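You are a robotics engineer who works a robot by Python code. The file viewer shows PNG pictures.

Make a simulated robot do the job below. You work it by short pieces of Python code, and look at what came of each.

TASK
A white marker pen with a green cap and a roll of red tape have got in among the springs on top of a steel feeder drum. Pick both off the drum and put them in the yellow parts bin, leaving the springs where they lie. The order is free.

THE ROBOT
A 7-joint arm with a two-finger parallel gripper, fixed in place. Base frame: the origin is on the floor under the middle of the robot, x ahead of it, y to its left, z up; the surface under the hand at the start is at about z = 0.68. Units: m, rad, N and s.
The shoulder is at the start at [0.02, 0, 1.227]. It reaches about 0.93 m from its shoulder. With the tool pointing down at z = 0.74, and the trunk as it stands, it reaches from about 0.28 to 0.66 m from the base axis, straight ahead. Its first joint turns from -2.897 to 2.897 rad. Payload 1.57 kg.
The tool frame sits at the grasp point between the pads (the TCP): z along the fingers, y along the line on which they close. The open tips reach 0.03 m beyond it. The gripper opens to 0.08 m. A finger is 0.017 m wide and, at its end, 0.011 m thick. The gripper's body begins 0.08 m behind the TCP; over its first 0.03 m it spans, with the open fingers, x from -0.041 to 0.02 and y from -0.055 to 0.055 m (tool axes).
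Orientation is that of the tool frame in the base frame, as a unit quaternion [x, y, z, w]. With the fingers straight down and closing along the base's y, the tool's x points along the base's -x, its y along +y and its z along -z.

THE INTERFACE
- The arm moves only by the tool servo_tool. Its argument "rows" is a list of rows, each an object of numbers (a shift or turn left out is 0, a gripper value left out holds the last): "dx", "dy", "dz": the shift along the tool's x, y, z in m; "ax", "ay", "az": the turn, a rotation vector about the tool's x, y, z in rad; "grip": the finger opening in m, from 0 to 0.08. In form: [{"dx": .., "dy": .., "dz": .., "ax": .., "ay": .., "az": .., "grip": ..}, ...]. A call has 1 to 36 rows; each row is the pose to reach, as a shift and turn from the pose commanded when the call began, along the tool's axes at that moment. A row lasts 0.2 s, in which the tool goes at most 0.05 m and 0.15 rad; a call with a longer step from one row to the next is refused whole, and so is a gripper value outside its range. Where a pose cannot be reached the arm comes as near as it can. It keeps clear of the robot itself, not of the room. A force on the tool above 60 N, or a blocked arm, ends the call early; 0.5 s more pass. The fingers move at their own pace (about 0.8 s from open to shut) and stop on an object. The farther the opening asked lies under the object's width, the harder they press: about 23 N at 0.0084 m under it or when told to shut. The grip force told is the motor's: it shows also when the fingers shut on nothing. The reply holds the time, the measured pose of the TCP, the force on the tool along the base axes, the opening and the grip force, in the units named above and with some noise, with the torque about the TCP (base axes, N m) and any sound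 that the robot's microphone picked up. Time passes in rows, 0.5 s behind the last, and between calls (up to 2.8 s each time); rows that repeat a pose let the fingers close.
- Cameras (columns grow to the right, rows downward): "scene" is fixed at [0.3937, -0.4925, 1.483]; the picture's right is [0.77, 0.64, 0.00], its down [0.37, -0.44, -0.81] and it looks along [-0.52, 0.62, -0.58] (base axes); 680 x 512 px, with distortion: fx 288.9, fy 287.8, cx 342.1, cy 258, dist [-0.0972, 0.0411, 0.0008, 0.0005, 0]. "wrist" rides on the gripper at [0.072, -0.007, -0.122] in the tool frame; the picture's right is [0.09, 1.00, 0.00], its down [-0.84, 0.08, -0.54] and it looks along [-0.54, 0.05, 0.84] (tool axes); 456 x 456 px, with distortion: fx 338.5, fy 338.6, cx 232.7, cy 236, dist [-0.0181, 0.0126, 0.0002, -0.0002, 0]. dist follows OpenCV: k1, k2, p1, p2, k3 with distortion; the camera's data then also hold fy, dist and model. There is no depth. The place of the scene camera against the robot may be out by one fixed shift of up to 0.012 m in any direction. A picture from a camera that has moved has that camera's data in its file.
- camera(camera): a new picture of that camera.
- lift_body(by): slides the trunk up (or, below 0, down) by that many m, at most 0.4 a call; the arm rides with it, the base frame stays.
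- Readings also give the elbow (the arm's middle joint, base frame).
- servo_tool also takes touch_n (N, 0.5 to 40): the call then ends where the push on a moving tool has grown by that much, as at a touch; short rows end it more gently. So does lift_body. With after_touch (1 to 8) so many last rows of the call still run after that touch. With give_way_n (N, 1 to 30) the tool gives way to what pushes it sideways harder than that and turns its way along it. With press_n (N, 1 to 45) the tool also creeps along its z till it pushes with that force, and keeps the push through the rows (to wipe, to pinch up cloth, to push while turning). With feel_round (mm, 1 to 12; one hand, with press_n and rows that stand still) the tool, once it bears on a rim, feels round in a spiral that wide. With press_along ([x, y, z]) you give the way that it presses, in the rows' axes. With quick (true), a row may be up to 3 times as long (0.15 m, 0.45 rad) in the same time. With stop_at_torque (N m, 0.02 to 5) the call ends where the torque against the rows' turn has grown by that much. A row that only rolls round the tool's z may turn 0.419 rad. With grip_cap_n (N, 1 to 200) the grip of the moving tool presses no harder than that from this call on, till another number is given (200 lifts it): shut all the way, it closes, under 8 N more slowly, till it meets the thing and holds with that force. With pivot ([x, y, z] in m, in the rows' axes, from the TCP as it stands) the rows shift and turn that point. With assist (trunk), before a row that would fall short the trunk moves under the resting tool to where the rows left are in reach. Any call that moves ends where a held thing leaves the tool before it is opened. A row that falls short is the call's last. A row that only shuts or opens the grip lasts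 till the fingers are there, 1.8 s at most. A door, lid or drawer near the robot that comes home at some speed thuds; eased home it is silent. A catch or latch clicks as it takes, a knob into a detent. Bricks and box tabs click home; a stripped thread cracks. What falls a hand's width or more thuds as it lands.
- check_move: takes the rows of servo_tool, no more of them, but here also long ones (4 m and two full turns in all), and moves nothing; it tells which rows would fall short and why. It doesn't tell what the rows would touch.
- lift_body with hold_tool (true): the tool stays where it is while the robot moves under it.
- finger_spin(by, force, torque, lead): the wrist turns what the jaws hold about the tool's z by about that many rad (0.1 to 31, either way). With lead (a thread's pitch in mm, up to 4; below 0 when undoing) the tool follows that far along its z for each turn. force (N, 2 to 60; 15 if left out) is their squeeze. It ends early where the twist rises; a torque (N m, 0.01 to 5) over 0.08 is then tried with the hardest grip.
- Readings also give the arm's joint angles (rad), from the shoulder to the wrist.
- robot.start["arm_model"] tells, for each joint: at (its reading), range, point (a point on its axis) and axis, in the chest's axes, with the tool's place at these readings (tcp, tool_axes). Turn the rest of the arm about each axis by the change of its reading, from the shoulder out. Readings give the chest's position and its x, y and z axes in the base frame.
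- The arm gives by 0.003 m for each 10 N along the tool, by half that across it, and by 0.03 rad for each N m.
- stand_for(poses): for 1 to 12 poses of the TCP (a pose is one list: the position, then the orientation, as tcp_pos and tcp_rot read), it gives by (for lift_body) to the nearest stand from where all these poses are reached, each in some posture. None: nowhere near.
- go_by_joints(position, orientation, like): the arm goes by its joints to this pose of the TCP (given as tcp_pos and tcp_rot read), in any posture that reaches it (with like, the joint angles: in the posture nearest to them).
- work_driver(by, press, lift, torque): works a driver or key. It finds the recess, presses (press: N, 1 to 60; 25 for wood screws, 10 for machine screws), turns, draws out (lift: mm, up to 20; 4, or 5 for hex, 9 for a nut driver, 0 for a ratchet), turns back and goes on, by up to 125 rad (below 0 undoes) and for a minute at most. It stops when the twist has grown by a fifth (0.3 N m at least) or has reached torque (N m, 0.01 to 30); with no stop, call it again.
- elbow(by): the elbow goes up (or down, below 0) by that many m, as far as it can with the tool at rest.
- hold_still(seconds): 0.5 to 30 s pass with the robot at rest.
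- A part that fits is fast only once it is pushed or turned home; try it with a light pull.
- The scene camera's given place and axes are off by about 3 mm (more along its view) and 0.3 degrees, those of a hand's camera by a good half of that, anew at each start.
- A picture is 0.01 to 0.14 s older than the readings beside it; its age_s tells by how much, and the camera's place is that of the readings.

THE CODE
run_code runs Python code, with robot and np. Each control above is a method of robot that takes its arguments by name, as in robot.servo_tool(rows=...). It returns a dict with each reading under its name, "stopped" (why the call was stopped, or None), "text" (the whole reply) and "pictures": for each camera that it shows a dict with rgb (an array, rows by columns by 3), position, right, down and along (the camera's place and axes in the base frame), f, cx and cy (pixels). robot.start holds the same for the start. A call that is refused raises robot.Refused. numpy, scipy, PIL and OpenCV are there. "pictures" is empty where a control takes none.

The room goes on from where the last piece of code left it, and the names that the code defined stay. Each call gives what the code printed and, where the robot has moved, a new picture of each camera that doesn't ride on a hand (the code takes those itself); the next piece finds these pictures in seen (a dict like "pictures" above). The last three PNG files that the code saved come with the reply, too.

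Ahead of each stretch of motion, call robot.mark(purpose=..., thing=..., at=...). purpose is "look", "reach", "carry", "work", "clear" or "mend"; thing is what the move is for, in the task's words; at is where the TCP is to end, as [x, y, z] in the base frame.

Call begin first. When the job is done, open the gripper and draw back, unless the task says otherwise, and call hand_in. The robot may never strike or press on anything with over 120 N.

Request:
begin()

```text
The code runs in /workdir/runs/start0.
clock: 0.0
tcp_pos: [0.0164, 0.4838, 1.2096]
tcp_rot: [0.0, 1.0, -0.001, -0.001]
force: [0.1, -0.3, 0.1]
torque: [0.0, -0.02, 0.01]
finger_gap: 0.0801
finger_force: 0.1
joint angles: [-1.588, 0.37, -0.014, 1.646, 0.005, 1.126, 1.574]
elbow: [0.0203, 0.1627, 1.5491]
trunk travel left (down, up): [-0.407, 0.073]
chest position: [-0.0006, -0.0002, 1.2274]
chest axes: [[1.0, 0.0, 0.0], [0.0, 1.0, 0.0], [0.0, 0.0, 1.0]]
at 0 s; pictures: scene
```

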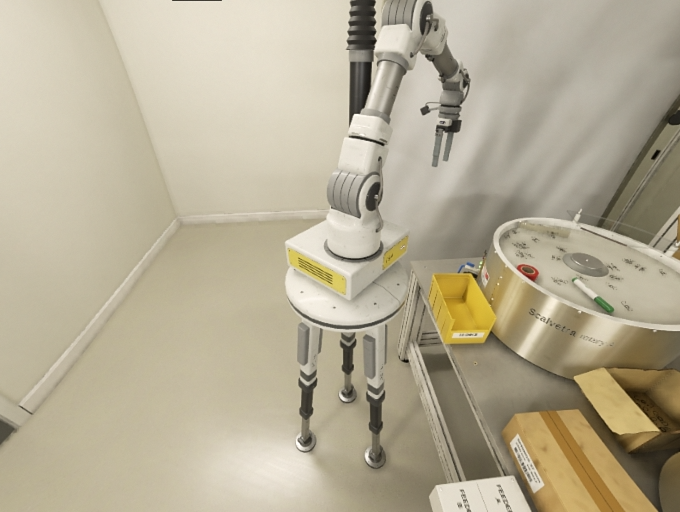

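```python
import numpy as np, cv2
from PIL import Image
print(robot.start.keys())
print(robot.start['arm_model'])
s=robot.camera(camera='scene')['pictures']['scene']
w=robot.camera(camera='wrist')['pictures']['wrist']
for p in (s,w):
    print({k:v for k,v in p.items() if k!='rgb'})
Image.fromarray(s['rgb']).crop((400,170,680,420)).resize((1120,1000),Image.LANCZOS).save('s.png')
Image.fromarray(w['rgb']).resize((912,912),Image.LANCZOS).save('w.png')
```

```text
dict_keys(['stopped', 'text', 'clock', 'tcp_pos', 'tcp_rot', 'force', 'torque', 'finger_gap', 'finger_force', 'joint angles', 'elbow', 'trunk travel left (down, up)', 'chest position', 'chest axes', 'pictures', 'arm_model'])
{'at': [-1.58877, 0.37018, -0.01379, 1.64515, 0.00541, 1.12591, 1.57341], 'range': [[-2.86234, 2.86234], [-1.46608, 2.05949], [-2.56563, 2.56563], [0.03491, 2.56563], [-2.86234, 2.86234], [-2.00713, 2.00713], [-3.00197, 3.00197]], 'point': [[0.02, 0.0, -0.14], [0.02, 0.0, 0.0], [0.0193, 0.0391, 0.1007], [0.0175, 0.1621, 0.3232], [0.017, 0.275, 0.3073], [0.0164, 0.4838, 0.2079], [0.0164, 0.4838, 0.1379]], 'axis': [[0.0, 0.0, -1.0], [-0.9998, -0.0181, 0.0], [-0.0065, 0.3617, 0.9323], [-1.0, -0.0052, -0.005], [-0.0026, 0.9028, -0.4301], [-1.0, -0.0029, 0.0], [0.0, 0.0004, -1.0]], 'slides': [False, False, False, False, False, False, False], 'tcp': [0.0164, 0.4839, -0.0171], 'tool_axes': [[-1.0, -0.0003, 0.0], [-0.0003, 1.0, 0.0004], [0.0, 0.0004, -1.0]]}
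{'position': array([ 0.3937, -0.4925,  1.483 ]), 'right': array([0.765, 0.644, 0.   ]), 'down': array([ 0.3735, -0.4437, -0.8146]), 'along': array([-0.5246,  0.6232, -0.58  ]), 'f': 288.9, 'cx': 342.1, 'cy': 258.0, 'fy': 287.8, 'dist': array([-0.0972,  0.0411,  0.0008,  0.0005,  0.    ]), 'model': 'radial', 'age_s': 0.102}
{'position': array([-0.0561,  0.4761,  1.3325]), 'right': array([-9.200e-02,  9.957e-01,  2.000e-04]), 'down': array([0.8366, 0.0771, 0.5424]), 'along': array([ 0.5401,  0.0501, -0.8401]), 'f': 338.5, 'cx': 232.7, 'cy': 236.0, 'fy': 338.6, 'dist': array([-0.0181,  0.0126,  0.0002, -0.0002,  0.    ]), 'model': 'radial', 'age_s': 0.094}
at 0 s; pictures: s.png, w.png
```

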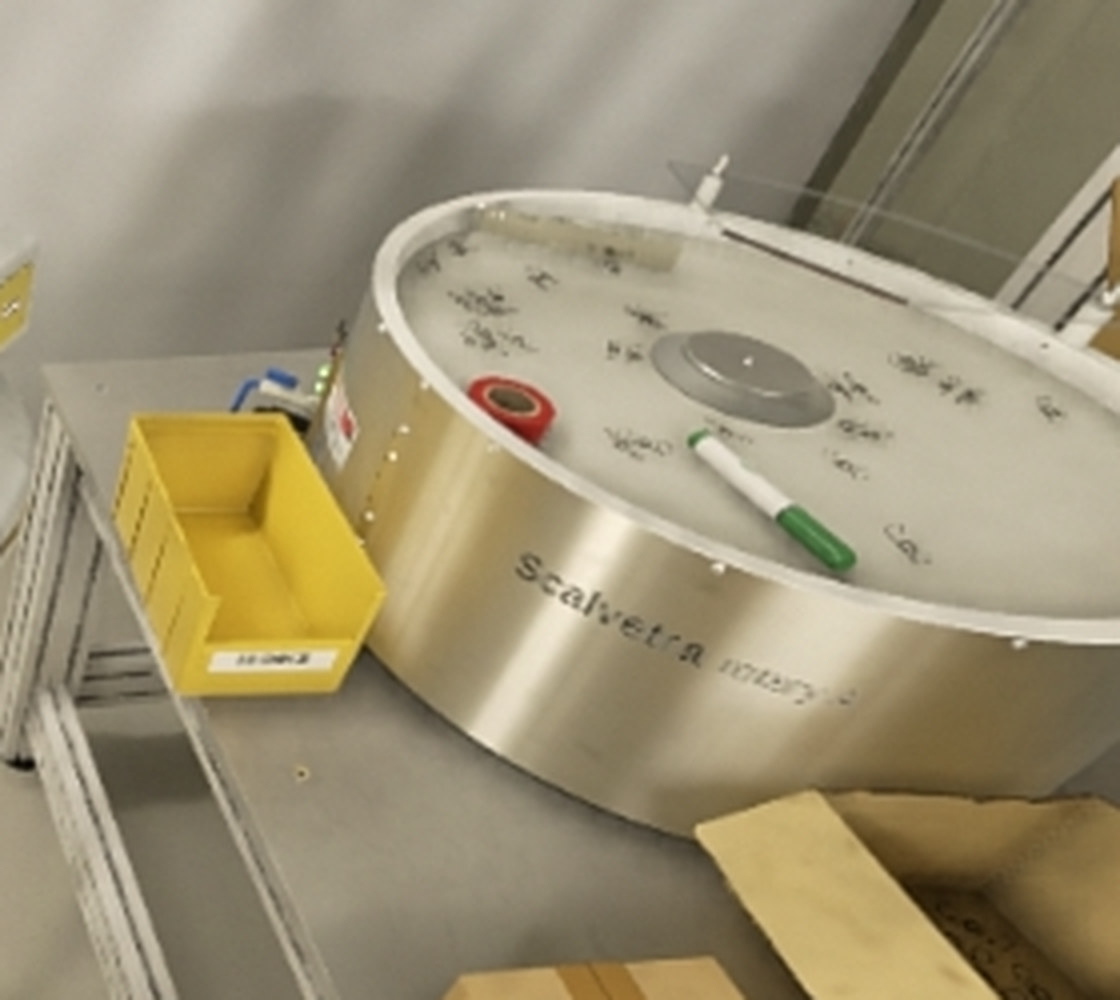

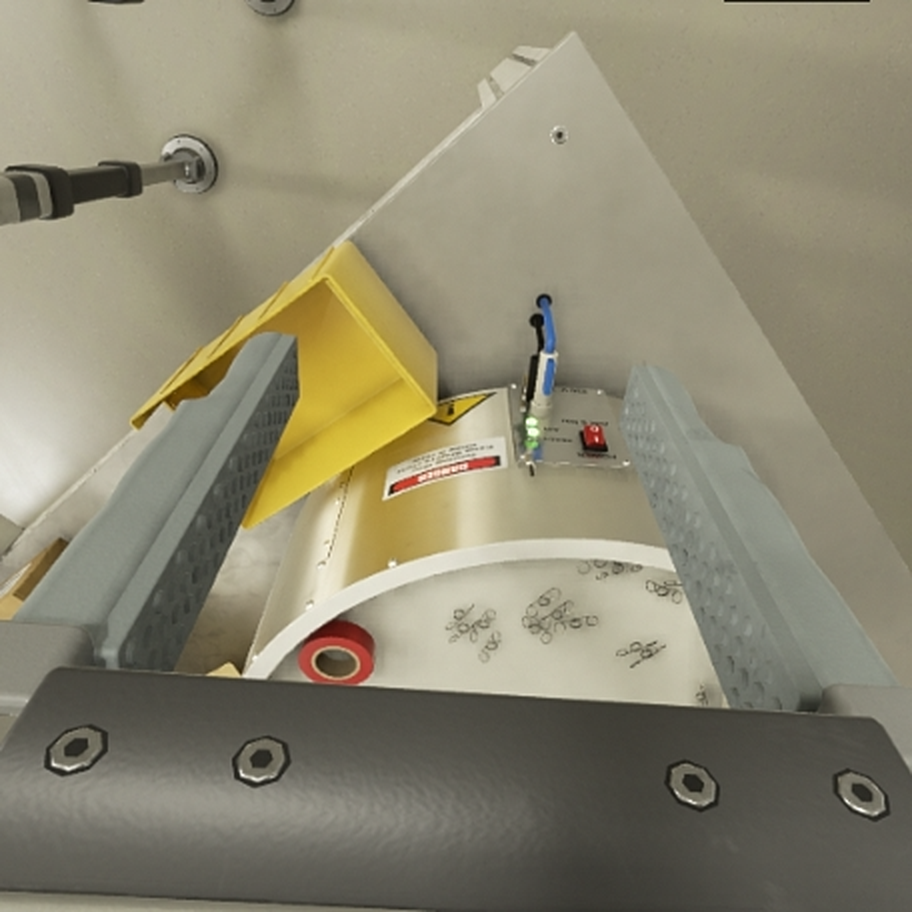

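```python
from scipy.spatial.transform import Rotation as Rot, Slerp
def KD(p): return np.array([[p['f'],0,p['cx']],[0,p['fy'],p['cy']],[0,0,1.]]), np.array(p['dist'],float)
def Rc(p): return np.array([p['right'],p['down'],p['along']],float)
def ray(p,uv):
    K,D=KD(p)
    n=cv2.undistortPointsIter(np.array([[uv]],float),K,D,None,None,(3,100,1e-10))[0,0]
    d=Rc(p).T@np.array([n[0],n[1],1]); return np.array(p['position'],float),d/np.linalg.norm(d)
def proj(p,X):
    K,D=KD(p); X=np.atleast_2d(X).astype(float)
    c=(X-p['position'])@Rc(p).T
    return cv2.projectPoints(c,np.zeros(3),np.zeros(3),K,D)[0][:,0]
def onz(p,uv,z):
    o,d=ray(p,uv); return o+d*(z-o[2])/d[2]
def tri(*obs):
    A=np.zeros((3,3));b=np.zeros(3);rs=[ray(p,uv) for p,uv in obs]
    for o,d in rs:
        M=np.eye(3)-np.outer(d,d);A+=M;b+=M@o
    X=np.linalg.solve(A,b)
    return X.round(4),[round(float(np.linalg.norm(np.cross(X-o,d))),4) for o,d in rs]
def crop(p,box,k,name):
    im=Image.fromarray(p['rgb']).crop(box); im.resize((im.width*k,im.height*k),Image.BICUBIC).save(name)
S=lambda u,v:(400+u/4-.5,170+v/4-.5)
W=lambda u,v:(u/2-.5,v/2-.5)
s0,w0=s,w
print('tape',tri((s,S(511,401)),(w,W(336,662))))
print('bin back left',tri((s,S(134,416)),(w,W(328,277))))
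print('bin back right',tri((s,S(284,418)),(w,W(436,411))))
print('bin front right',tri((s,S(384,592)),(w,W(246,528))))
print('bin front left',tri((s,S(216,599)),(w,W(133,421))))
print('table corner',tri((s,S(43,367)),(w,W(575,31))))
print('table screw',tri((s,S(101,386)),(w,W(559,134))))
print('springs',tri((s,S(497,338)),(w,W(473,630))),tri((s,S(480,301)),(w,W(556,617))),tri((s,S(540,278)),(w,W(641,652))))
crop(s,(500,235,640,335),8,'s.png')
crop(w,(110,270,290,360),6,'w.png')
crop(s,(415,255,515,355),9,'b.png')
```

```text
tape (array([0.3914, 0.4088, 0.9452]), [0.0015, 0.0015])
bin back left (array([0.1103, 0.3823, 0.8041]), [0.0012, 0.0012])
bin back right (array([0.2225, 0.4751, 0.8022]), [0.0001, 0.0001])
bin front right (array([0.3679, 0.2988, 0.8054]), [0.0012, 0.0012])
bin front left (array([0.2613, 0.2075, 0.8015]), [0.0036, 0.0036])
table corner (array([-0.07  ,  0.5637,  0.6759]), [0.0007, 0.0007])
table screw (array([0.0055, 0.562 , 0.6852]), [0.0006, 0.0006])
springs (array([0.3601, 0.5212, 0.9311]), [0.0031, 0.0031]) (array([0.3354, 0.586 , 0.9296]), [0.0008, 0.0008]) (array([0.3706, 0.6658, 0.9304]), [0.0005, 0.0005])
at 0 s; pictures: s.png, w.png, b.png
```

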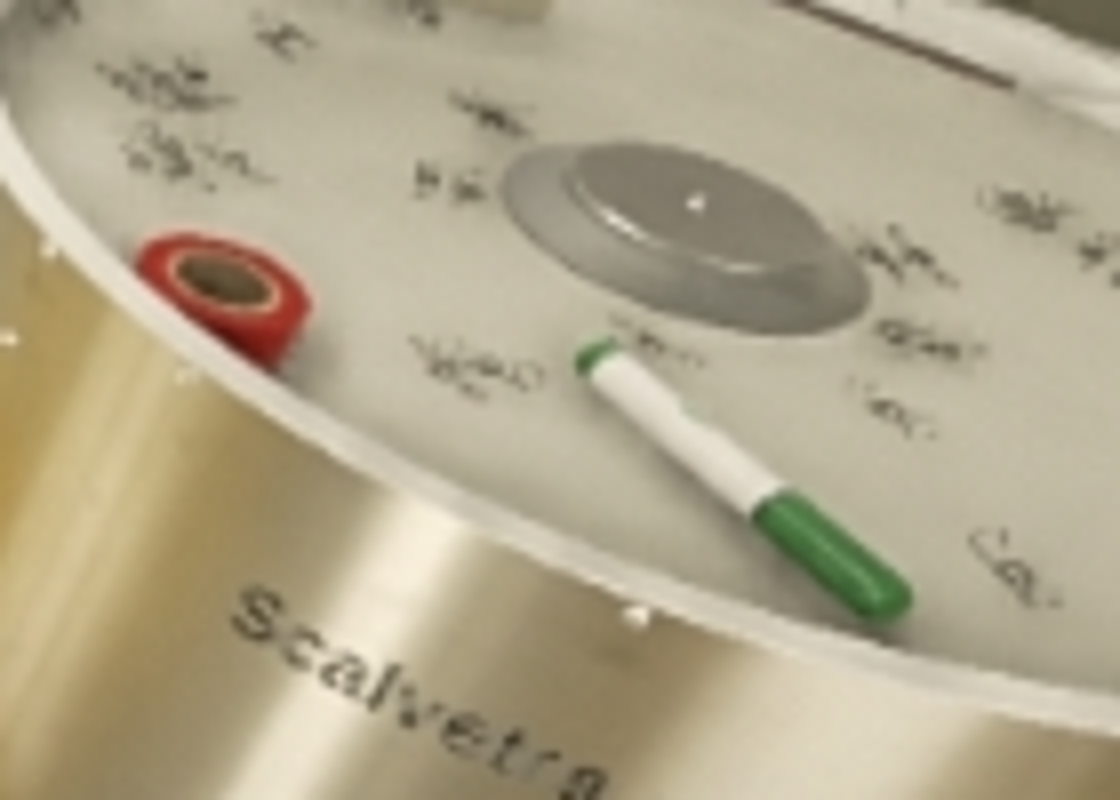

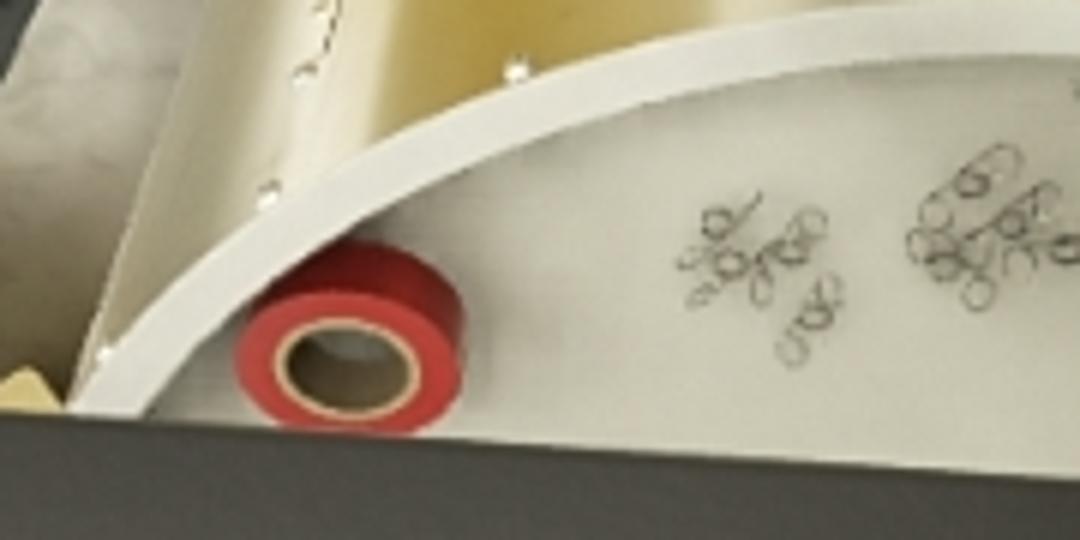

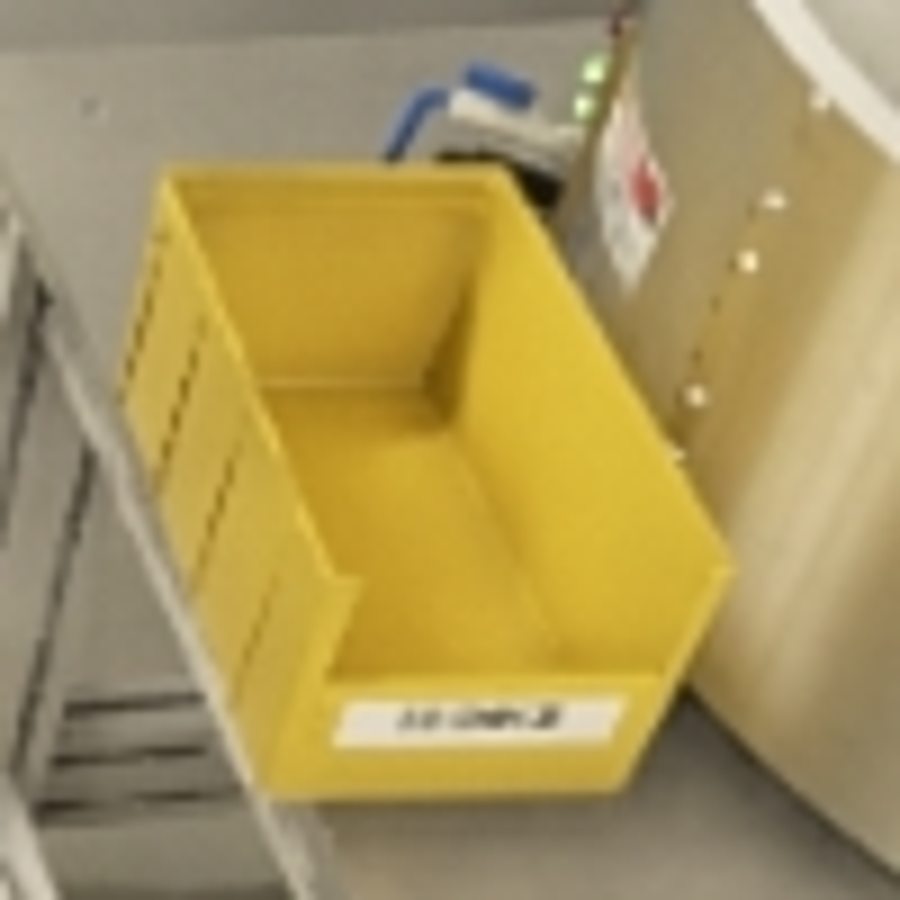

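```python
from scipy.optimize import least_squares
S8=lambda u,v:(500+u/8-.5,235+v/8-.5)
W6=lambda u,v:(110+u/6-.5,270+v/6-.5)
# inner edge of rim
si=[S8(0,85),S8(60,190),S8(140,280),S8(280,383),S8(450,480),S8(640,560),S8(880,648),S8(1110,700),S(397,280),S(410,245),S(1115,618)]
wi=[W6(140,415),W6(200,340),W6(340,240),W6(500,160),W6(700,93),W6(900,62),W6(1070,54),W(660,567)]
def res(x):
    return [np.linalg.norm(onz(p,uv,x[2])[:2]-x[:2])-x[3] for p,l in((s,si),(w,wi)) for uv in l]
r=least_squares(res,[.55,.6,.95,.3]);print(r.x,r.fun.round(4))
for z in (.925,.935,.945):
    print(z,'marker',onz(s,S8(585,350),z),onz(s,S8(770,505),z),onz(s,S8(900,608),z),'hub',onz(s,S8(686,240),z))
for z in (.945,.95):
    print('tape',[onz(w,W6(*q),z).round(4) for q in((236,358),(462,368),(350,288),(347,367))],[onz(s,S8(*q),z).round(4) for q in((138,262),(311,300),(223,278))])
```

```text
[0.54034702 0.60506923 0.95182266 0.2843134 ] [-0.0018 -0.0025  0.0002 -0.0012 -0.0015 -0.004   0.0013  0.0024 -0.0023
 -0.0041 -0.001   0.0021  0.0032  0.001   0.0007  0.0019  0.0015  0.002
  0.0018]
0.925 marker [0.51855647 0.49303327 0.925     ] [0.5839723  0.43155923 0.925     ] [0.62328604 0.39709561 0.925     ] hub [0.54418072 0.61007397 0.925     ]
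0.935 marker [0.5163189  0.47537138 0.935     ] [0.5805624  0.41499902 0.935     ] [0.6191716  0.38115303 0.935     ] hub [0.54148393 0.59031458 0.935     ]
0.945 marker [0.51408132 0.4577095  0.945     ] [0.5771525  0.39843882 0.945     ] [0.61505715 0.36521046 0.945     ] hub [0.53878714 0.57055519 0.945     ]
tape [array([0.3892, 0.3775, 0.945 ]), array([0.3873, 0.4399, 0.945 ]), array([0.3587, 0.4093, 0.945 ]), array([0.3899, 0.408 , 0.945 ])] [array([0.3625, 0.4033, 0.945 ]), array([0.4231, 0.4221, 0.945 ]), array([0.3921, 0.4145, 0.945 ])]
tape [array([0.3834, 0.3787, 0.95  ]), array([0.3816, 0.4403, 0.95  ]), array([0.3534, 0.4101, 0.95  ]), array([0.3842, 0.4089, 0.95  ])] [array([0.3628, 0.395 , 0.95  ]), array([0.4228, 0.4136, 0.95  ]), array([0.3921, 0.4061, 0.95  ])]
at 0 s; pictures: none, as the robot has not moved
```

```python
R0=Rot.from_quat([0,1,0,0])
def yawR(deg): return Rot.from_euler('z',deg,degrees=True)*R0
cur={'p':np.array(robot.start['tcp_pos'],float),'R':Rot.from_quat(robot.start['tcp_rot']),'g':0.08}
def plan(pts,R1=None,g1=None,v=0.04,wv=0.12,rspan=(0,1),gspan=(0,1),blend=0.04):
    P=[cur['p']]+[np.array(q,float) for q in pts]
    R1=cur['R'] if R1 is None else R1
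    D=[P[0]]
    for i in range(1,len(P)-1):
        a,b,c=P[i-1:i+2]; la,lc=np.linalg.norm(a-b),np.linalg.norm(c-b)
        A=b+(a-b)/la*min(blend,la*.5); C=b+(c-b)/lc*min(blend,lc*.5)
        D+=[(1-t)**2*A+2*t*(1-t)*b+t*t*C for t in np.linspace(0,1,12)]
    D=np.array(D+[P[-1]]); L=np.r_[0,np.cumsum(np.linalg.norm(np.diff(D,axis=0),axis=1))]
    rv=(cur['R'].inv()*R1).as_rotvec()
    for n in range(2,37):
        t=(np.arange(n)+.5)/n; vel=np.minimum(1,np.minimum(t,1-t)/.22); u=np.cumsum(vel)/vel.sum()
        fr=np.clip((u-rspan[0])/(rspan[1]-rspan[0]),0,1)
        if np.diff(np.r_[0,u]).max()*L[-1]<=v and np.diff(np.r_[0,fr]).max()*np.linalg.norm(rv)<=wv: break
    rows=[]
    for ui,f in zip(u,fr):
        q=np.array([np.interp(ui*L[-1],L,D[:,k]) for k in range(3)])
        d=cur['R'].inv().apply(q-cur['p']); a=rv*f
        row=dict(zip(('dx','dy','dz','ax','ay','az'),map(float,np.r_[d,a])))
        if g1 is not None: row['grip']=float(cur['g']+(g1-cur['g'])*np.clip((ui-gspan[0])/(gspan[1]-gspan[0]),0,1))
        rows.append(row)
    return rows,P[-1],R1
def go(pts,R1=None,g1=None,opts={},**k):
    rows,p,R1=plan(pts,R1,g1,**k)
    r=robot.servo_tool(rows=rows,**opts)
    if r['stopped']: cur['p']=np.array(r['tcp_pos'],float);cur['R']=Rot.from_quat(r['tcp_rot'])
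    else: cur['p']=p;cur['R']=R1
    if g1 is not None: cur['g']=g1
    print(len(rows),'rows');print(r['text']);return r
T=[0.39,0.409,1.05]
print(robot.check_move(rows=plan([T],yawR(52))[0])['text'])
print(robot.stand_for(poses=[[0.39,0.409,0.955,*yawR(52).as_quat()],[0.21,0.38,0.72,*yawR(40).as_quat()],[0.27,0.31,0.72,*yawR(-50).as_quat()]])['text'])
print(robot.stand_for(poses=[[0.569,0.432,0.955,*yawR(-43).as_quat()]])['text'])
```

```text
every row is in reach
by: 0.0
by: None
at 0 s; pictures: scene
```

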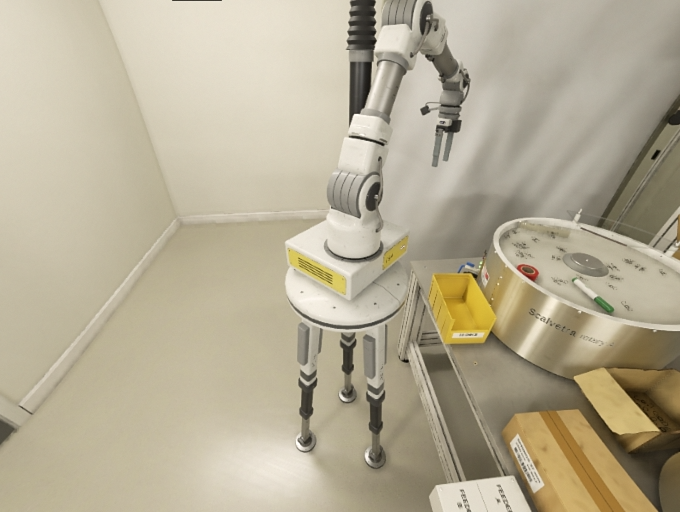

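```python
robot.mark(purpose='reach',thing='roll of red tape',at=[0.39,0.409,0.957])
r=go([T],yawR(52))
w1=robot.camera(camera='wrist')['pictures']['wrist']
crop(w1,(0,0,456,456),2,'w.png')
```

```text
14 rows
clock: 3.4
tcp_pos: [0.3914, 0.4101, 1.0508]
tcp_rot: [-0.438, 0.899, 0.0, 0.002]
force: [-0.9, -0.3, 0.1]
torque: [-0.03, 0.01, 0.01]
finger_gap: 0.0801
finger_force: 0.1
joint angles: [-0.775, 0.749, 0.089, 1.52, -0.079, 0.873, -0.017]
elbow: [0.2124, 0.1932, 1.4677]
joints allow a turn about the tool's z of: [3.665, -3.491]
trunk travel left (down, up): [-0.407, 0.073]
chest position: [-0.0006, -0.0002, 1.2274]
chest axes: [[1.0, 0.0, 0.0], [0.0, 1.0, 0.0], [0.0, 0.0, 1.0]]
at 3 s; pictures: scene, w.png
```

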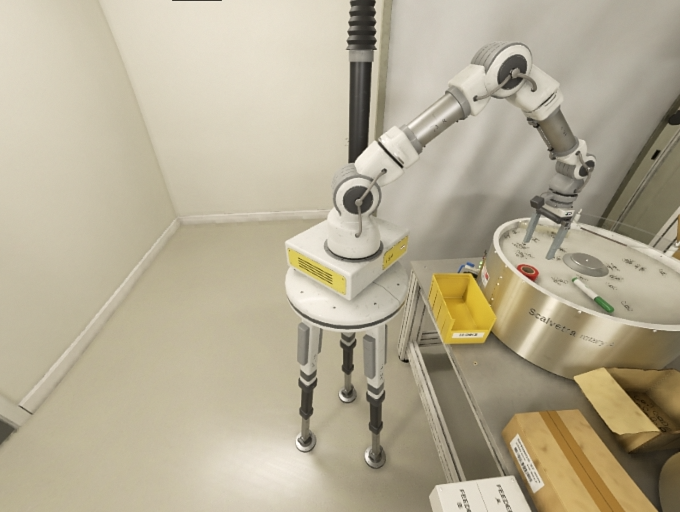

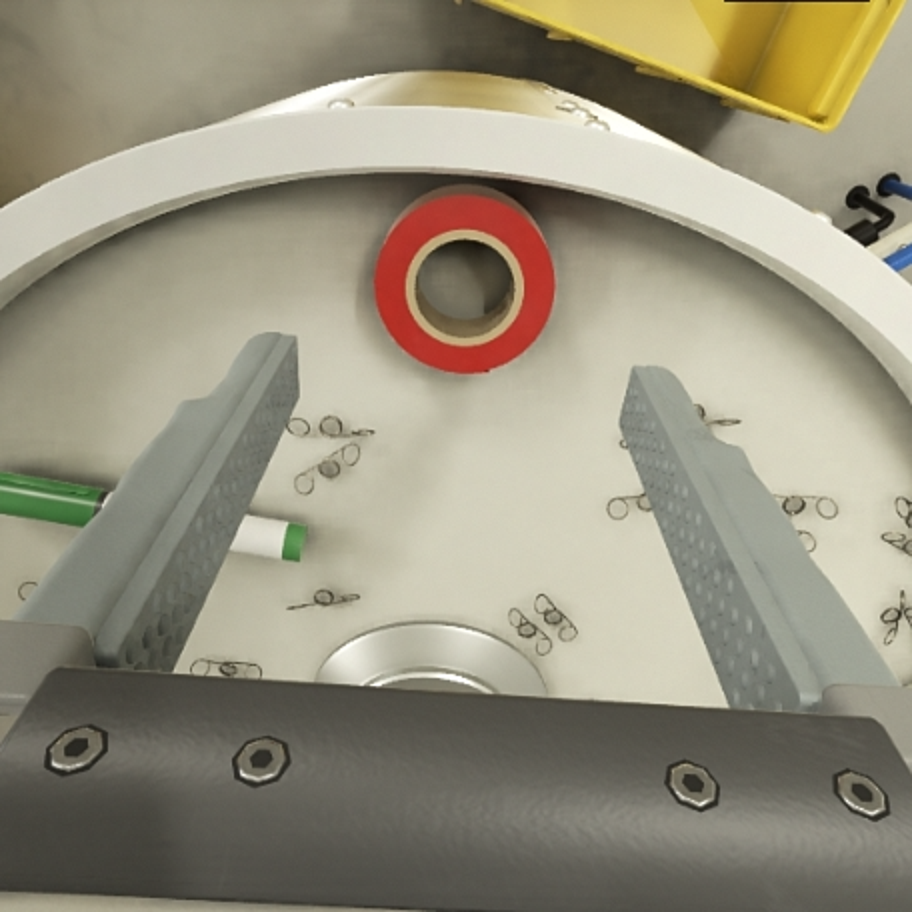

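```python
print('tape',tri((w1,W(465,286)),(w0,W6(347,367))),tri((w1,W(465,286)),(s0,S8(223,278))))
for z in (.945,.948,.95):
    pts=np.array([onz(w1,W(*q),z) for q in((375,283),(555,285),(465,194),(465,374))]);print(pts.round(4),pts.mean(0),np.linalg.norm(pts[0]-pts[1]),np.linalg.norm(pts[2]-pts[3]))
print('marker end',tri((w1,W(305,543)),(s0,S8(588,352))))
print('cap edge',tri((w1,W(98,508)),(s0,S8(772,507))))
print('bin BR',tri((w1,W(833,130)),(w0,W(437,412))))
print('springs',tri((w1,W(541,622)),(s0,S8(448,185))),tri((w1,W(330,447)),(s0,S8(475,370))))
# bottom edge of the tape in w0
for z in (.918,.921,.924,.927): print(z,onz(w0,W6(352,238),z),onz(w0,W6(347,360),z),onz(w1,W(465,184),z),onz(w1,W(465,319),z))
print(onz(w0,W6(347,408),.947),onz(w1,W(465,337),.947))
# hub base circle
hs=[S8(500,185),S8(520,235),S8(600,290),S8(700,325),S8(800,335),S8(860,318),S8(873,295),S8(540,147)]
hw=[W(317,678),W(340,648),W(380,628),W(430,621),W(480,630),W(520,654),W(546,690)]
def res(x): return [np.linalg.norm(onz(p,uv,x[2])[:2]-x[:2])-x[3] for p,l in((s0,hs),(w1,hw)) for uv in l]
r=least_squares(res,[.54,.6,.92,.06]);print(r.x,r.fun.round(4))
crop(w1,(170,70,300,200),7,'w.png')
```

```text
tape (array([0.3914, 0.4091, 0.9446]), [0.0013, 0.0013]) (array([0.3918, 0.4095, 0.9479]), [0.0004, 0.0004])
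[[0.4171 0.3927 0.945 ]
 [0.3659 0.4266 0.945 ]
 [0.3758 0.3853 0.945 ]
 [0.4097 0.4378 0.945 ]] [0.39212583 0.41058072 0.945     ] 0.06139625244464206 0.06246365208673857
[[0.4163 0.3921 0.948 ]
 [0.3657 0.4255 0.948 ]
 [0.3755 0.3848 0.948 ]
 [0.409  0.4366 0.948 ]] [0.39159986 0.40977808 0.948     ] 0.060589468575461505 0.06164284194105213
[[0.4157 0.3918 0.95  ]
 [0.3656 0.4249 0.95  ]
 [0.3753 0.3845 0.95  ]
 [0.4084 0.4358 0.95  ]] [0.39124922 0.40924299 0.95      ] 0.060051612662674475 0.06109563517726112
marker end (array([0.5169, 0.4714, 0.9368]), [0.0001, 0.0001])
cap edge (array([0.5794, 0.4077, 0.9382]), [0.0008, 0.0008])
bin BR (array([0.2222, 0.4777, 0.8063]), [0.0018, 0.0018])
springs (array([0.4552, 0.578 , 0.9302]), [0.0003, 0.0003]) (array([0.4828, 0.4427, 0.9275]), [0.0022, 0.0022])
0.918 [0.36749288 0.40540996 0.918     ] [0.41796332 0.40332965 0.918     ] [0.37678224 0.38673154 0.918     ] [0.40374264 0.42842211 0.918     ]
0.921 [0.36442707 0.40592159 0.921     ] [0.41453222 0.40385633 0.921     ] [0.3764922  0.38629404 0.921     ] [0.4031358  0.42749471 0.921     ]
0.924 [0.36136126 0.40643322 0.924     ] [0.41110112 0.40438302 0.924     ] [0.37620216 0.38585654 0.924     ] [0.40252895 0.4265673  0.924     ]
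0.927 [0.35829545 0.40694485 0.927     ] [0.40767002 0.4049097  0.927     ] [0.37591212 0.38541903 0.927     ] [0.4019221 0.4256399 0.927    ]
[0.40447216 0.40815613 0.947     ] [0.40146924 0.42501341 0.947     ]
[0.54046076 0.6053466  0.92724579 0.06701065] [-0.0004  0.0022  0.0024  0.0005 -0.0014 -0.0004  0.0012  0.0028 -0.001
 -0.0005 -0.0001  0.0002 -0.0007 -0.0027 -0.0021]
at 3 s; pictures: w.png
```

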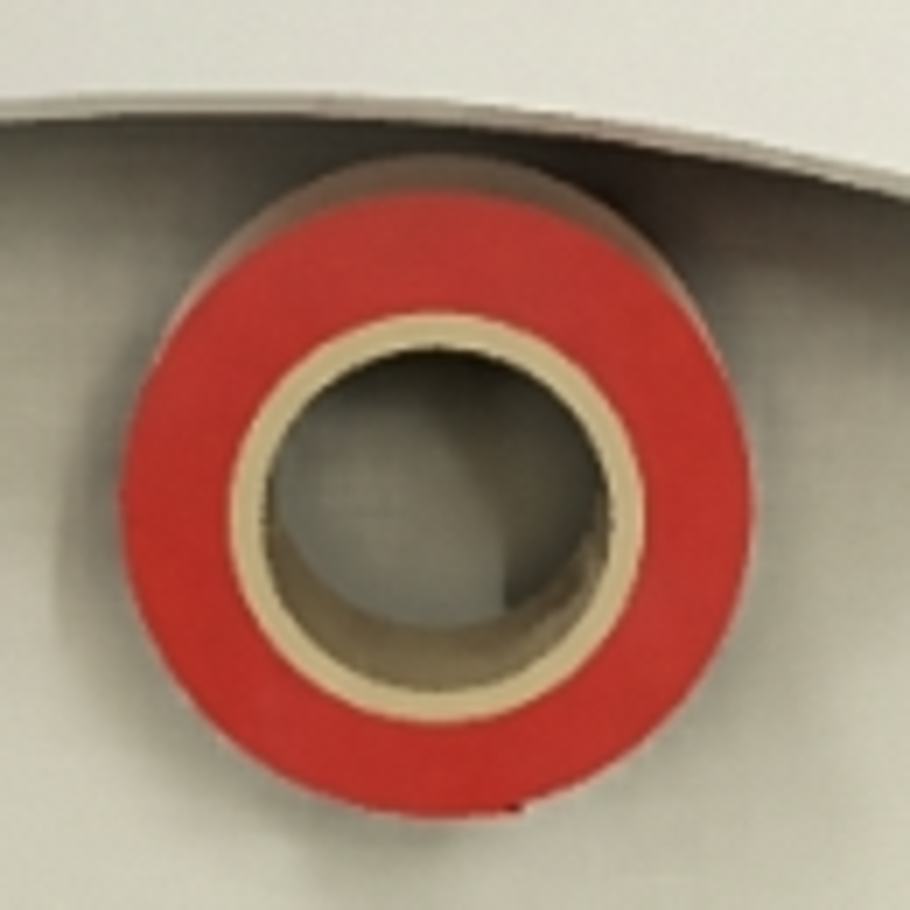

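```python
robot.mark(purpose='reach',thing='roll of red tape',at=[0.3912,0.4095,0.9615])
r=go([[0.3912,0.4095,0.9615]],v=0.02)
if not r['stopped'] and abs(r['force'][2])<4:
    r=robot.servo_tool(rows=[{'grip':0.051}]);cur['g']=0.051;print(r['text'])
w2=robot.camera(camera='wrist')['pictures']['wrist']
crop(w2,(0,0,456,456),2,'w.png')
```

```text
6 rows
clock: 5.0
tcp_pos: [0.3901, 0.4101, 0.9618]
tcp_rot: [-0.437, 0.899, 0.001, 0.001]
force: [0.0, 0.0, -0.4]
torque: [0.0, 0.03, 0.0]
finger_gap: 0.0801
finger_force: 0.1
joint angles: [-0.784, 0.908, 0.079, 1.525, -0.094, 0.712, -0.003]
elbow: [0.2347, 0.2171, 1.4226]
joints allow a turn about the tool's z of: [3.665, -3.665]
trunk travel left (down, up): [-0.407, 0.073]
chest position: [-0.0006, -0.0002, 1.2274]
chest axes: [[1.0, 0.0, 0.0], [0.0, 1.0, 0.0], [0.0, 0.0, 1.0]]
clock: 5.5
tcp_pos: [0.3904, 0.4103, 0.9622]
tcp_rot: [-0.437, 0.899, 0.001, 0.001]
force: [0.5, -0.3, -0.2]
mean force: [0.31, 0.05, 0.22]
torque: [-0.01, -0.01, 0.0]
finger_gap: 0.051
finger_force: 0.2
joint angles: [-0.784, 0.908, 0.079, 1.524, -0.094, 0.714, -0.003]
elbow: [0.2347, 0.2171, 1.4226]
joints allow a turn about the tool's z of: [3.665, -3.665]
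trunk travel left (down, up): [-0.407, 0.073]
chest position: [-0.0006, -0.0002, 1.2274]
chest axes: [[1.0, 0.0, 0.0], [0.0, 1.0, 0.0], [0.0, 0.0, 1.0]]
at 6 s; pictures: scene, w.png
```

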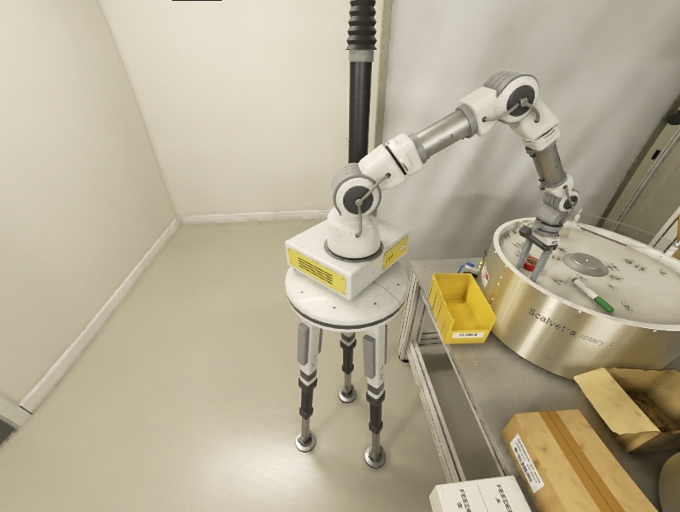

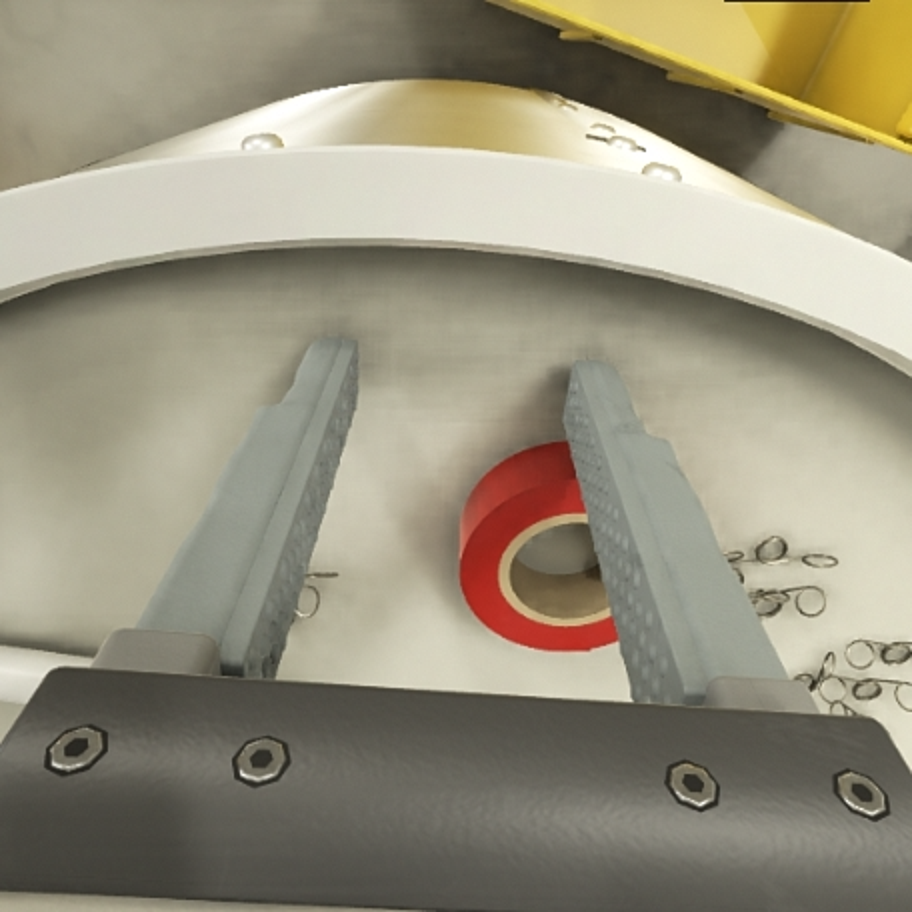

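```python
rr=robot.camera(camera='wrist');w3=rr['pictures']['wrist']
s3=robot.camera(camera='scene')['pictures']['scene']
print({k:v for k,v in w3.items() if k!='rgb'})
print('tape',onz(w2,W(567,570),.947))
p=np.array(r['tcp_pos']);Rt=Rot.from_quat(r['tcp_rot'])
o=Rt.inv().apply(w2['position']-p);print(o)
for uv,y in(((358,342),-.0255),((358,392),-.0255),((572,365),.0255),((565,420),.0255),((243,670),-.0255),((275,678),-.0255),((635,700),.0255),((680,700),.0255)):
    d=Rt.inv().apply(ray(w2,W(*uv))[1]);print(uv,(o+d*(y-o[1])/d[1]).round(4))
im=cv2.resize(w3['rgb'],(912,912),interpolation=cv2.INTER_CUBIC)
th=np.linspace(0,2*np.pi,60)
for z in(.928,.947):
    for q in proj(w3,np.c_[.3915+.0305*np.cos(th),.4097+.0305*np.sin(th),th*0+z]): cv2.circle(im,tuple(int(v) for v in (q+.5)*2),2,(0,0,255),-1)
for x in(-.0085,.0085):
  for y in(-.0255,.0255):
    for z in(0,.015,.03):
        q=proj(w3,p+Rt.apply([x,y,z]))[0];cv2.circle(im,tuple(int(v) for v in (q+.5)*2),3,(0,255,0),-1)
Image.fromarray(im).save('w.png')
crop(s3,(500,215,640,335),8,'s.png')
```

```text
{'position': array([0.3513, 0.3493, 1.0869]), 'right': array([-8.399e-01,  5.427e-01, -2.000e-04]), 'down': array([0.4553, 0.7048, 0.544 ]), 'along': array([ 0.2954,  0.4569, -0.8391]), 'f': 338.5, 'cx': 232.7, 'cy': 236.0, 'fy': 338.6, 'dist': array([-0.0181,  0.0126,  0.0002, -0.0002,  0.    ]), 'model': 'radial', 'age_s': 0.07}
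tape [0.3946314  0.46668032 0.947     ]
[ 0.07178918 -0.00681961 -0.12489879]
(358, 342) [ 0.0134 -0.0255  0.0158]
(358, 392) [ 0.0009 -0.0255  0.0164]
(572, 365) [0.006  0.0255 0.031 ]
(565, 420) [-0.0073  0.0255  0.0268]
(243, 670) [ 0.0127 -0.0255 -0.0754]
(275, 678) [-0.0013 -0.0255 -0.0646]
(635, 700) [-0.0078  0.0255 -0.0592]
(680, 700) [ 0.0063  0.0255 -0.0704]
at 6 s; pictures: w.png, s.png
```

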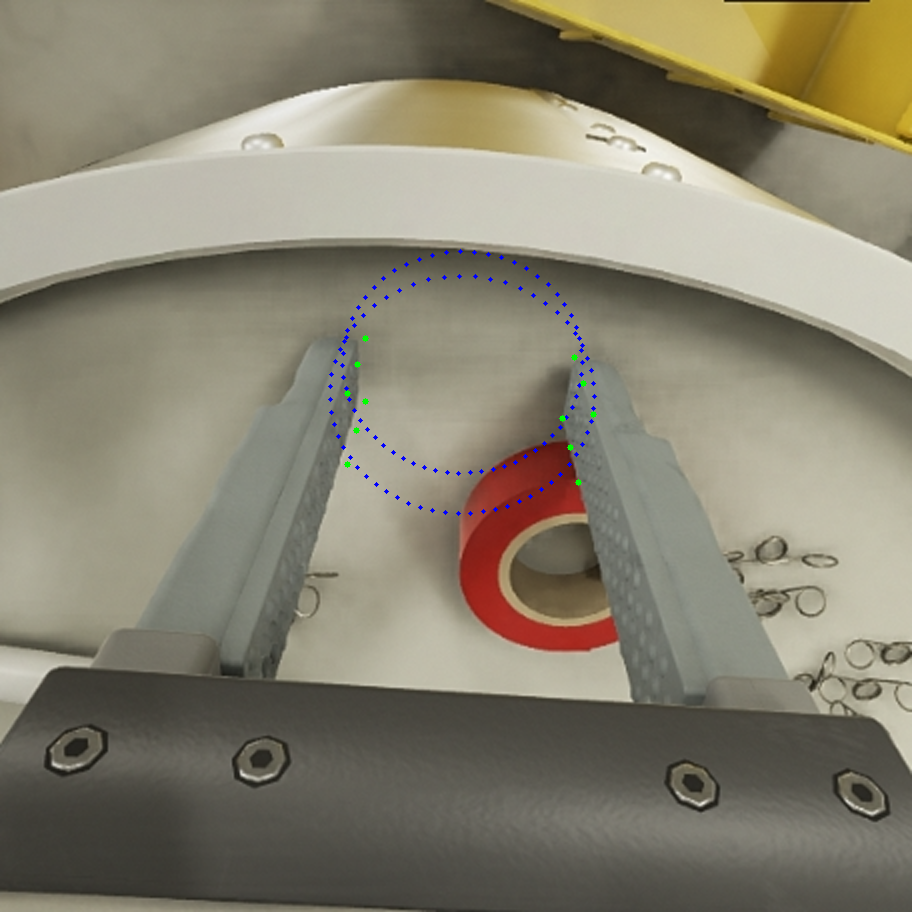

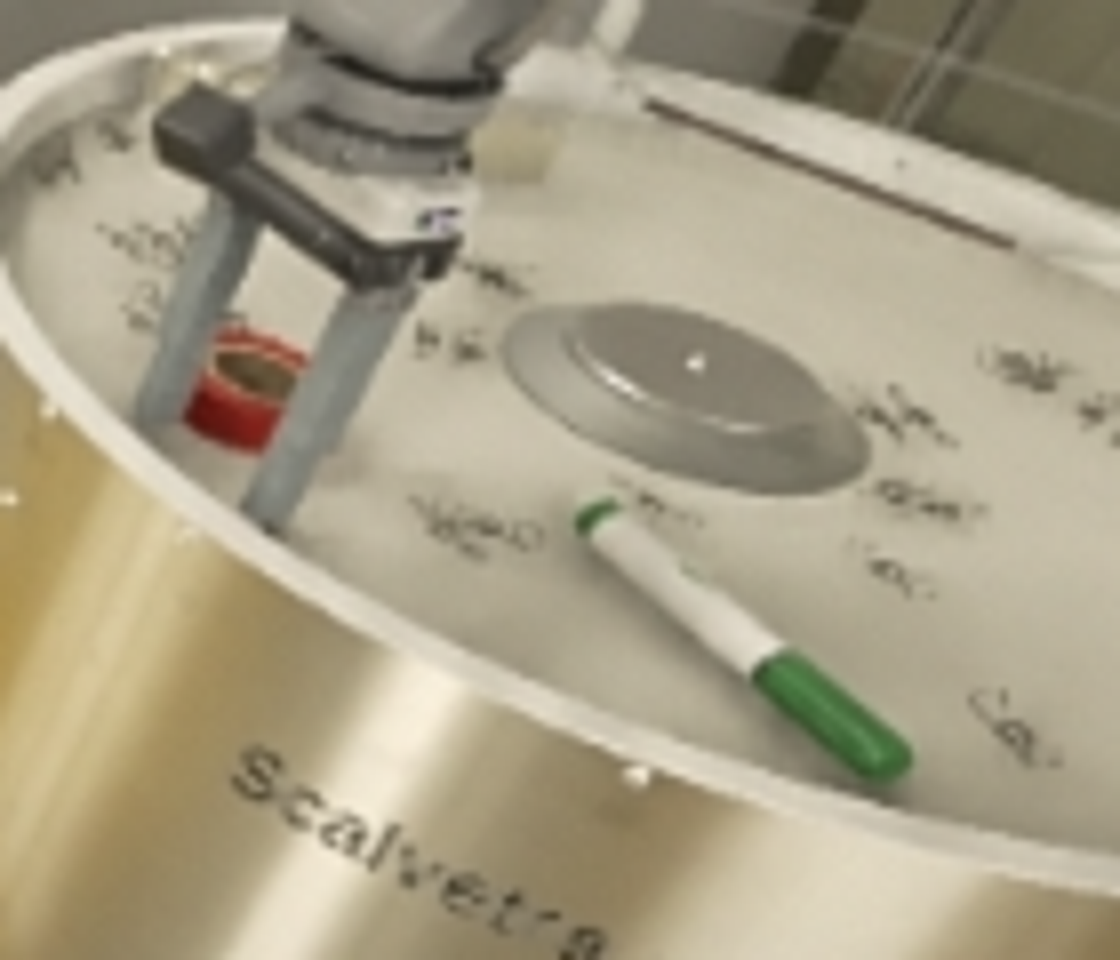

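```python
def ortho(p,x0,x1,y0,y1,z,res=0.0004):
    xs=np.arange(x0,x1,res);ys=np.arange(y1,y0,-res)
    X,Y=np.meshgrid(xs,ys);P=np.c_[X.ravel(),Y.ravel(),np.full(X.size,z)]
    c=(P-p['position'])@Rc(p).T;x=c[:,0]/c[:,2];y=c[:,1]/c[:,2];r2=x*x+y*y;k1,k2,p1,p2,_=p['dist']
    f=1+k1*r2+k2*r2*r2
    u=p['f']*(x*f+2*p1*x*y+p2*(r2+2*x*x))+p['cx'];v=p['fy']*(y*f+p1*(r2+2*y*y)+2*p2*x*y)+p['cy']
    u[c[:,2]<=0]=-10
    return cv2.remap(p['rgb'],u.reshape(X.shape).astype('f4'),v.reshape(X.shape).astype('f4'),cv2.INTER_CUBIC)
Image.fromarray(np.hstack([ortho(p,.30,.50,.36,.62,.93) for p in(w0,w1,w3)])).save('o.png')
crop(w3,(215,205,345,335),7,'w.png')
```

```text
at 6 s; pictures: o.png, w.png
```

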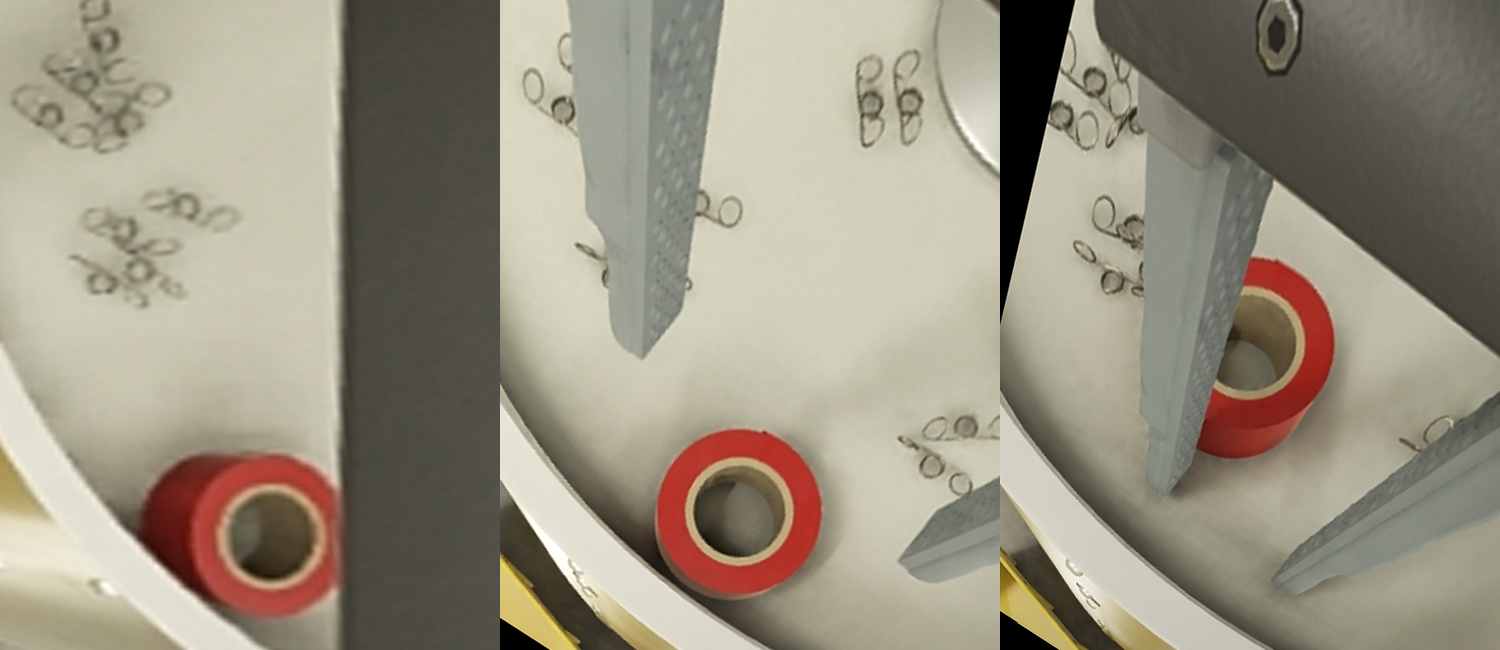

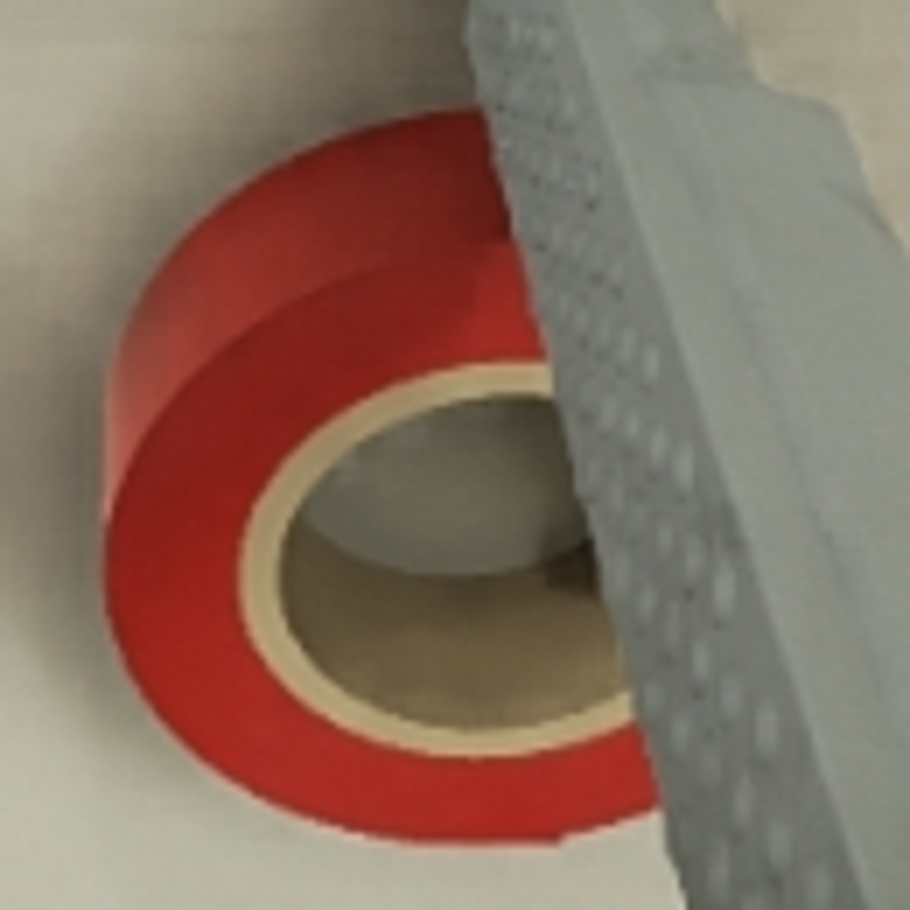

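```python
W7=lambda u,v:(215+u/7-.5,205+v/7-.5)
def circ(p,uvs,z):
    P=np.array([onz(p,q,z)[:2] for q in uvs])
    r=least_squares(lambda x:np.linalg.norm(P-x[:2],axis=1)-x[2],[*P.mean(0),.02]);return r.x.round(4),np.abs(r.fun).max().round(4)
print('hole',circ(w3,[W7(*q) for q in((280,575),(310,490),(400,418),(510,393),(300,648),(380,712),(480,732),(570,718),(628,692))],.947))
print('outer',circ(w3,[W7(*q) for q in((103,570),(150,420),(260,312),(400,254),(140,700),(260,800),(450,846),(650,808))],.947))
for z in(.925,.928,.931):
    print(z,'bottom',circ(w3,[W7(*q) for q in((112,365),(150,280),(230,195),(350,130),(480,108))],z),circ(w3,[W7(*q) for q in((300,515),(350,555),(450,577),(540,562),(590,538))],z))
```

```text
hole (array([0.3937, 0.4686, 0.0173]), np.float64(0.0001))
outer (array([0.394 , 0.4682, 0.0308]), np.float64(0.0003))
0.925 bottom (array([0.3948, 0.4705, 0.0311]), np.float64(0.0001)) (array([0.395 , 0.4711, 0.0174]), np.float64(0.0001))
0.928 bottom (array([0.394 , 0.4683, 0.0305]), np.float64(0.0001)) (array([0.3942, 0.4688, 0.0171]), np.float64(0.0001))
0.931 bottom (array([0.3932, 0.466 , 0.03  ]), np.float64(0.0001)) (array([0.3934, 0.4665, 0.0168]), np.float64(0.0001))
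at 6 s; pictures: none, as the robot has not moved
```

```python
G=np.array([0.4125,0.4542,0.9615])
robot.mark(purpose='mend',thing='roll of red tape',at=G.tolist())
r=go([[0.3912,0.4095,1.0],[G[0],G[1],1.005],[G[0],G[1],0.985]],g1=0.035,v=0.02,blend=0.018)
w4=robot.camera(camera='wrist')['pictures']['wrist']
crop(w4,(0,0,456,456),2,'w.png')
```

```text
7 rows
clock: 7.3
tcp_pos: [0.4132, 0.4548, 0.9875]
tcp_rot: [-0.437, 0.899, 0.001, 0.0]
force: [0.1, 0.1, 0.1]
torque: [-0.02, 0.0, 0.0]
finger_gap: 0.0359
finger_force: 0.1
joint angles: [-0.824, 0.972, 0.059, 1.288, -0.061, 0.88, -0.01]
elbow: [0.2313, 0.2356, 1.4019]
joints allow a turn about the tool's z of: [3.491, -3.491]
trunk travel left (down, up): [-0.407, 0.073]
chest position: [-0.0006, -0.0002, 1.2275]
chest axes: [[1.0, 0.0, 0.0], [0.0, 1.0, 0.0], [0.0, 0.0, 1.0]]
at 7 s; pictures: scene, w.png
```

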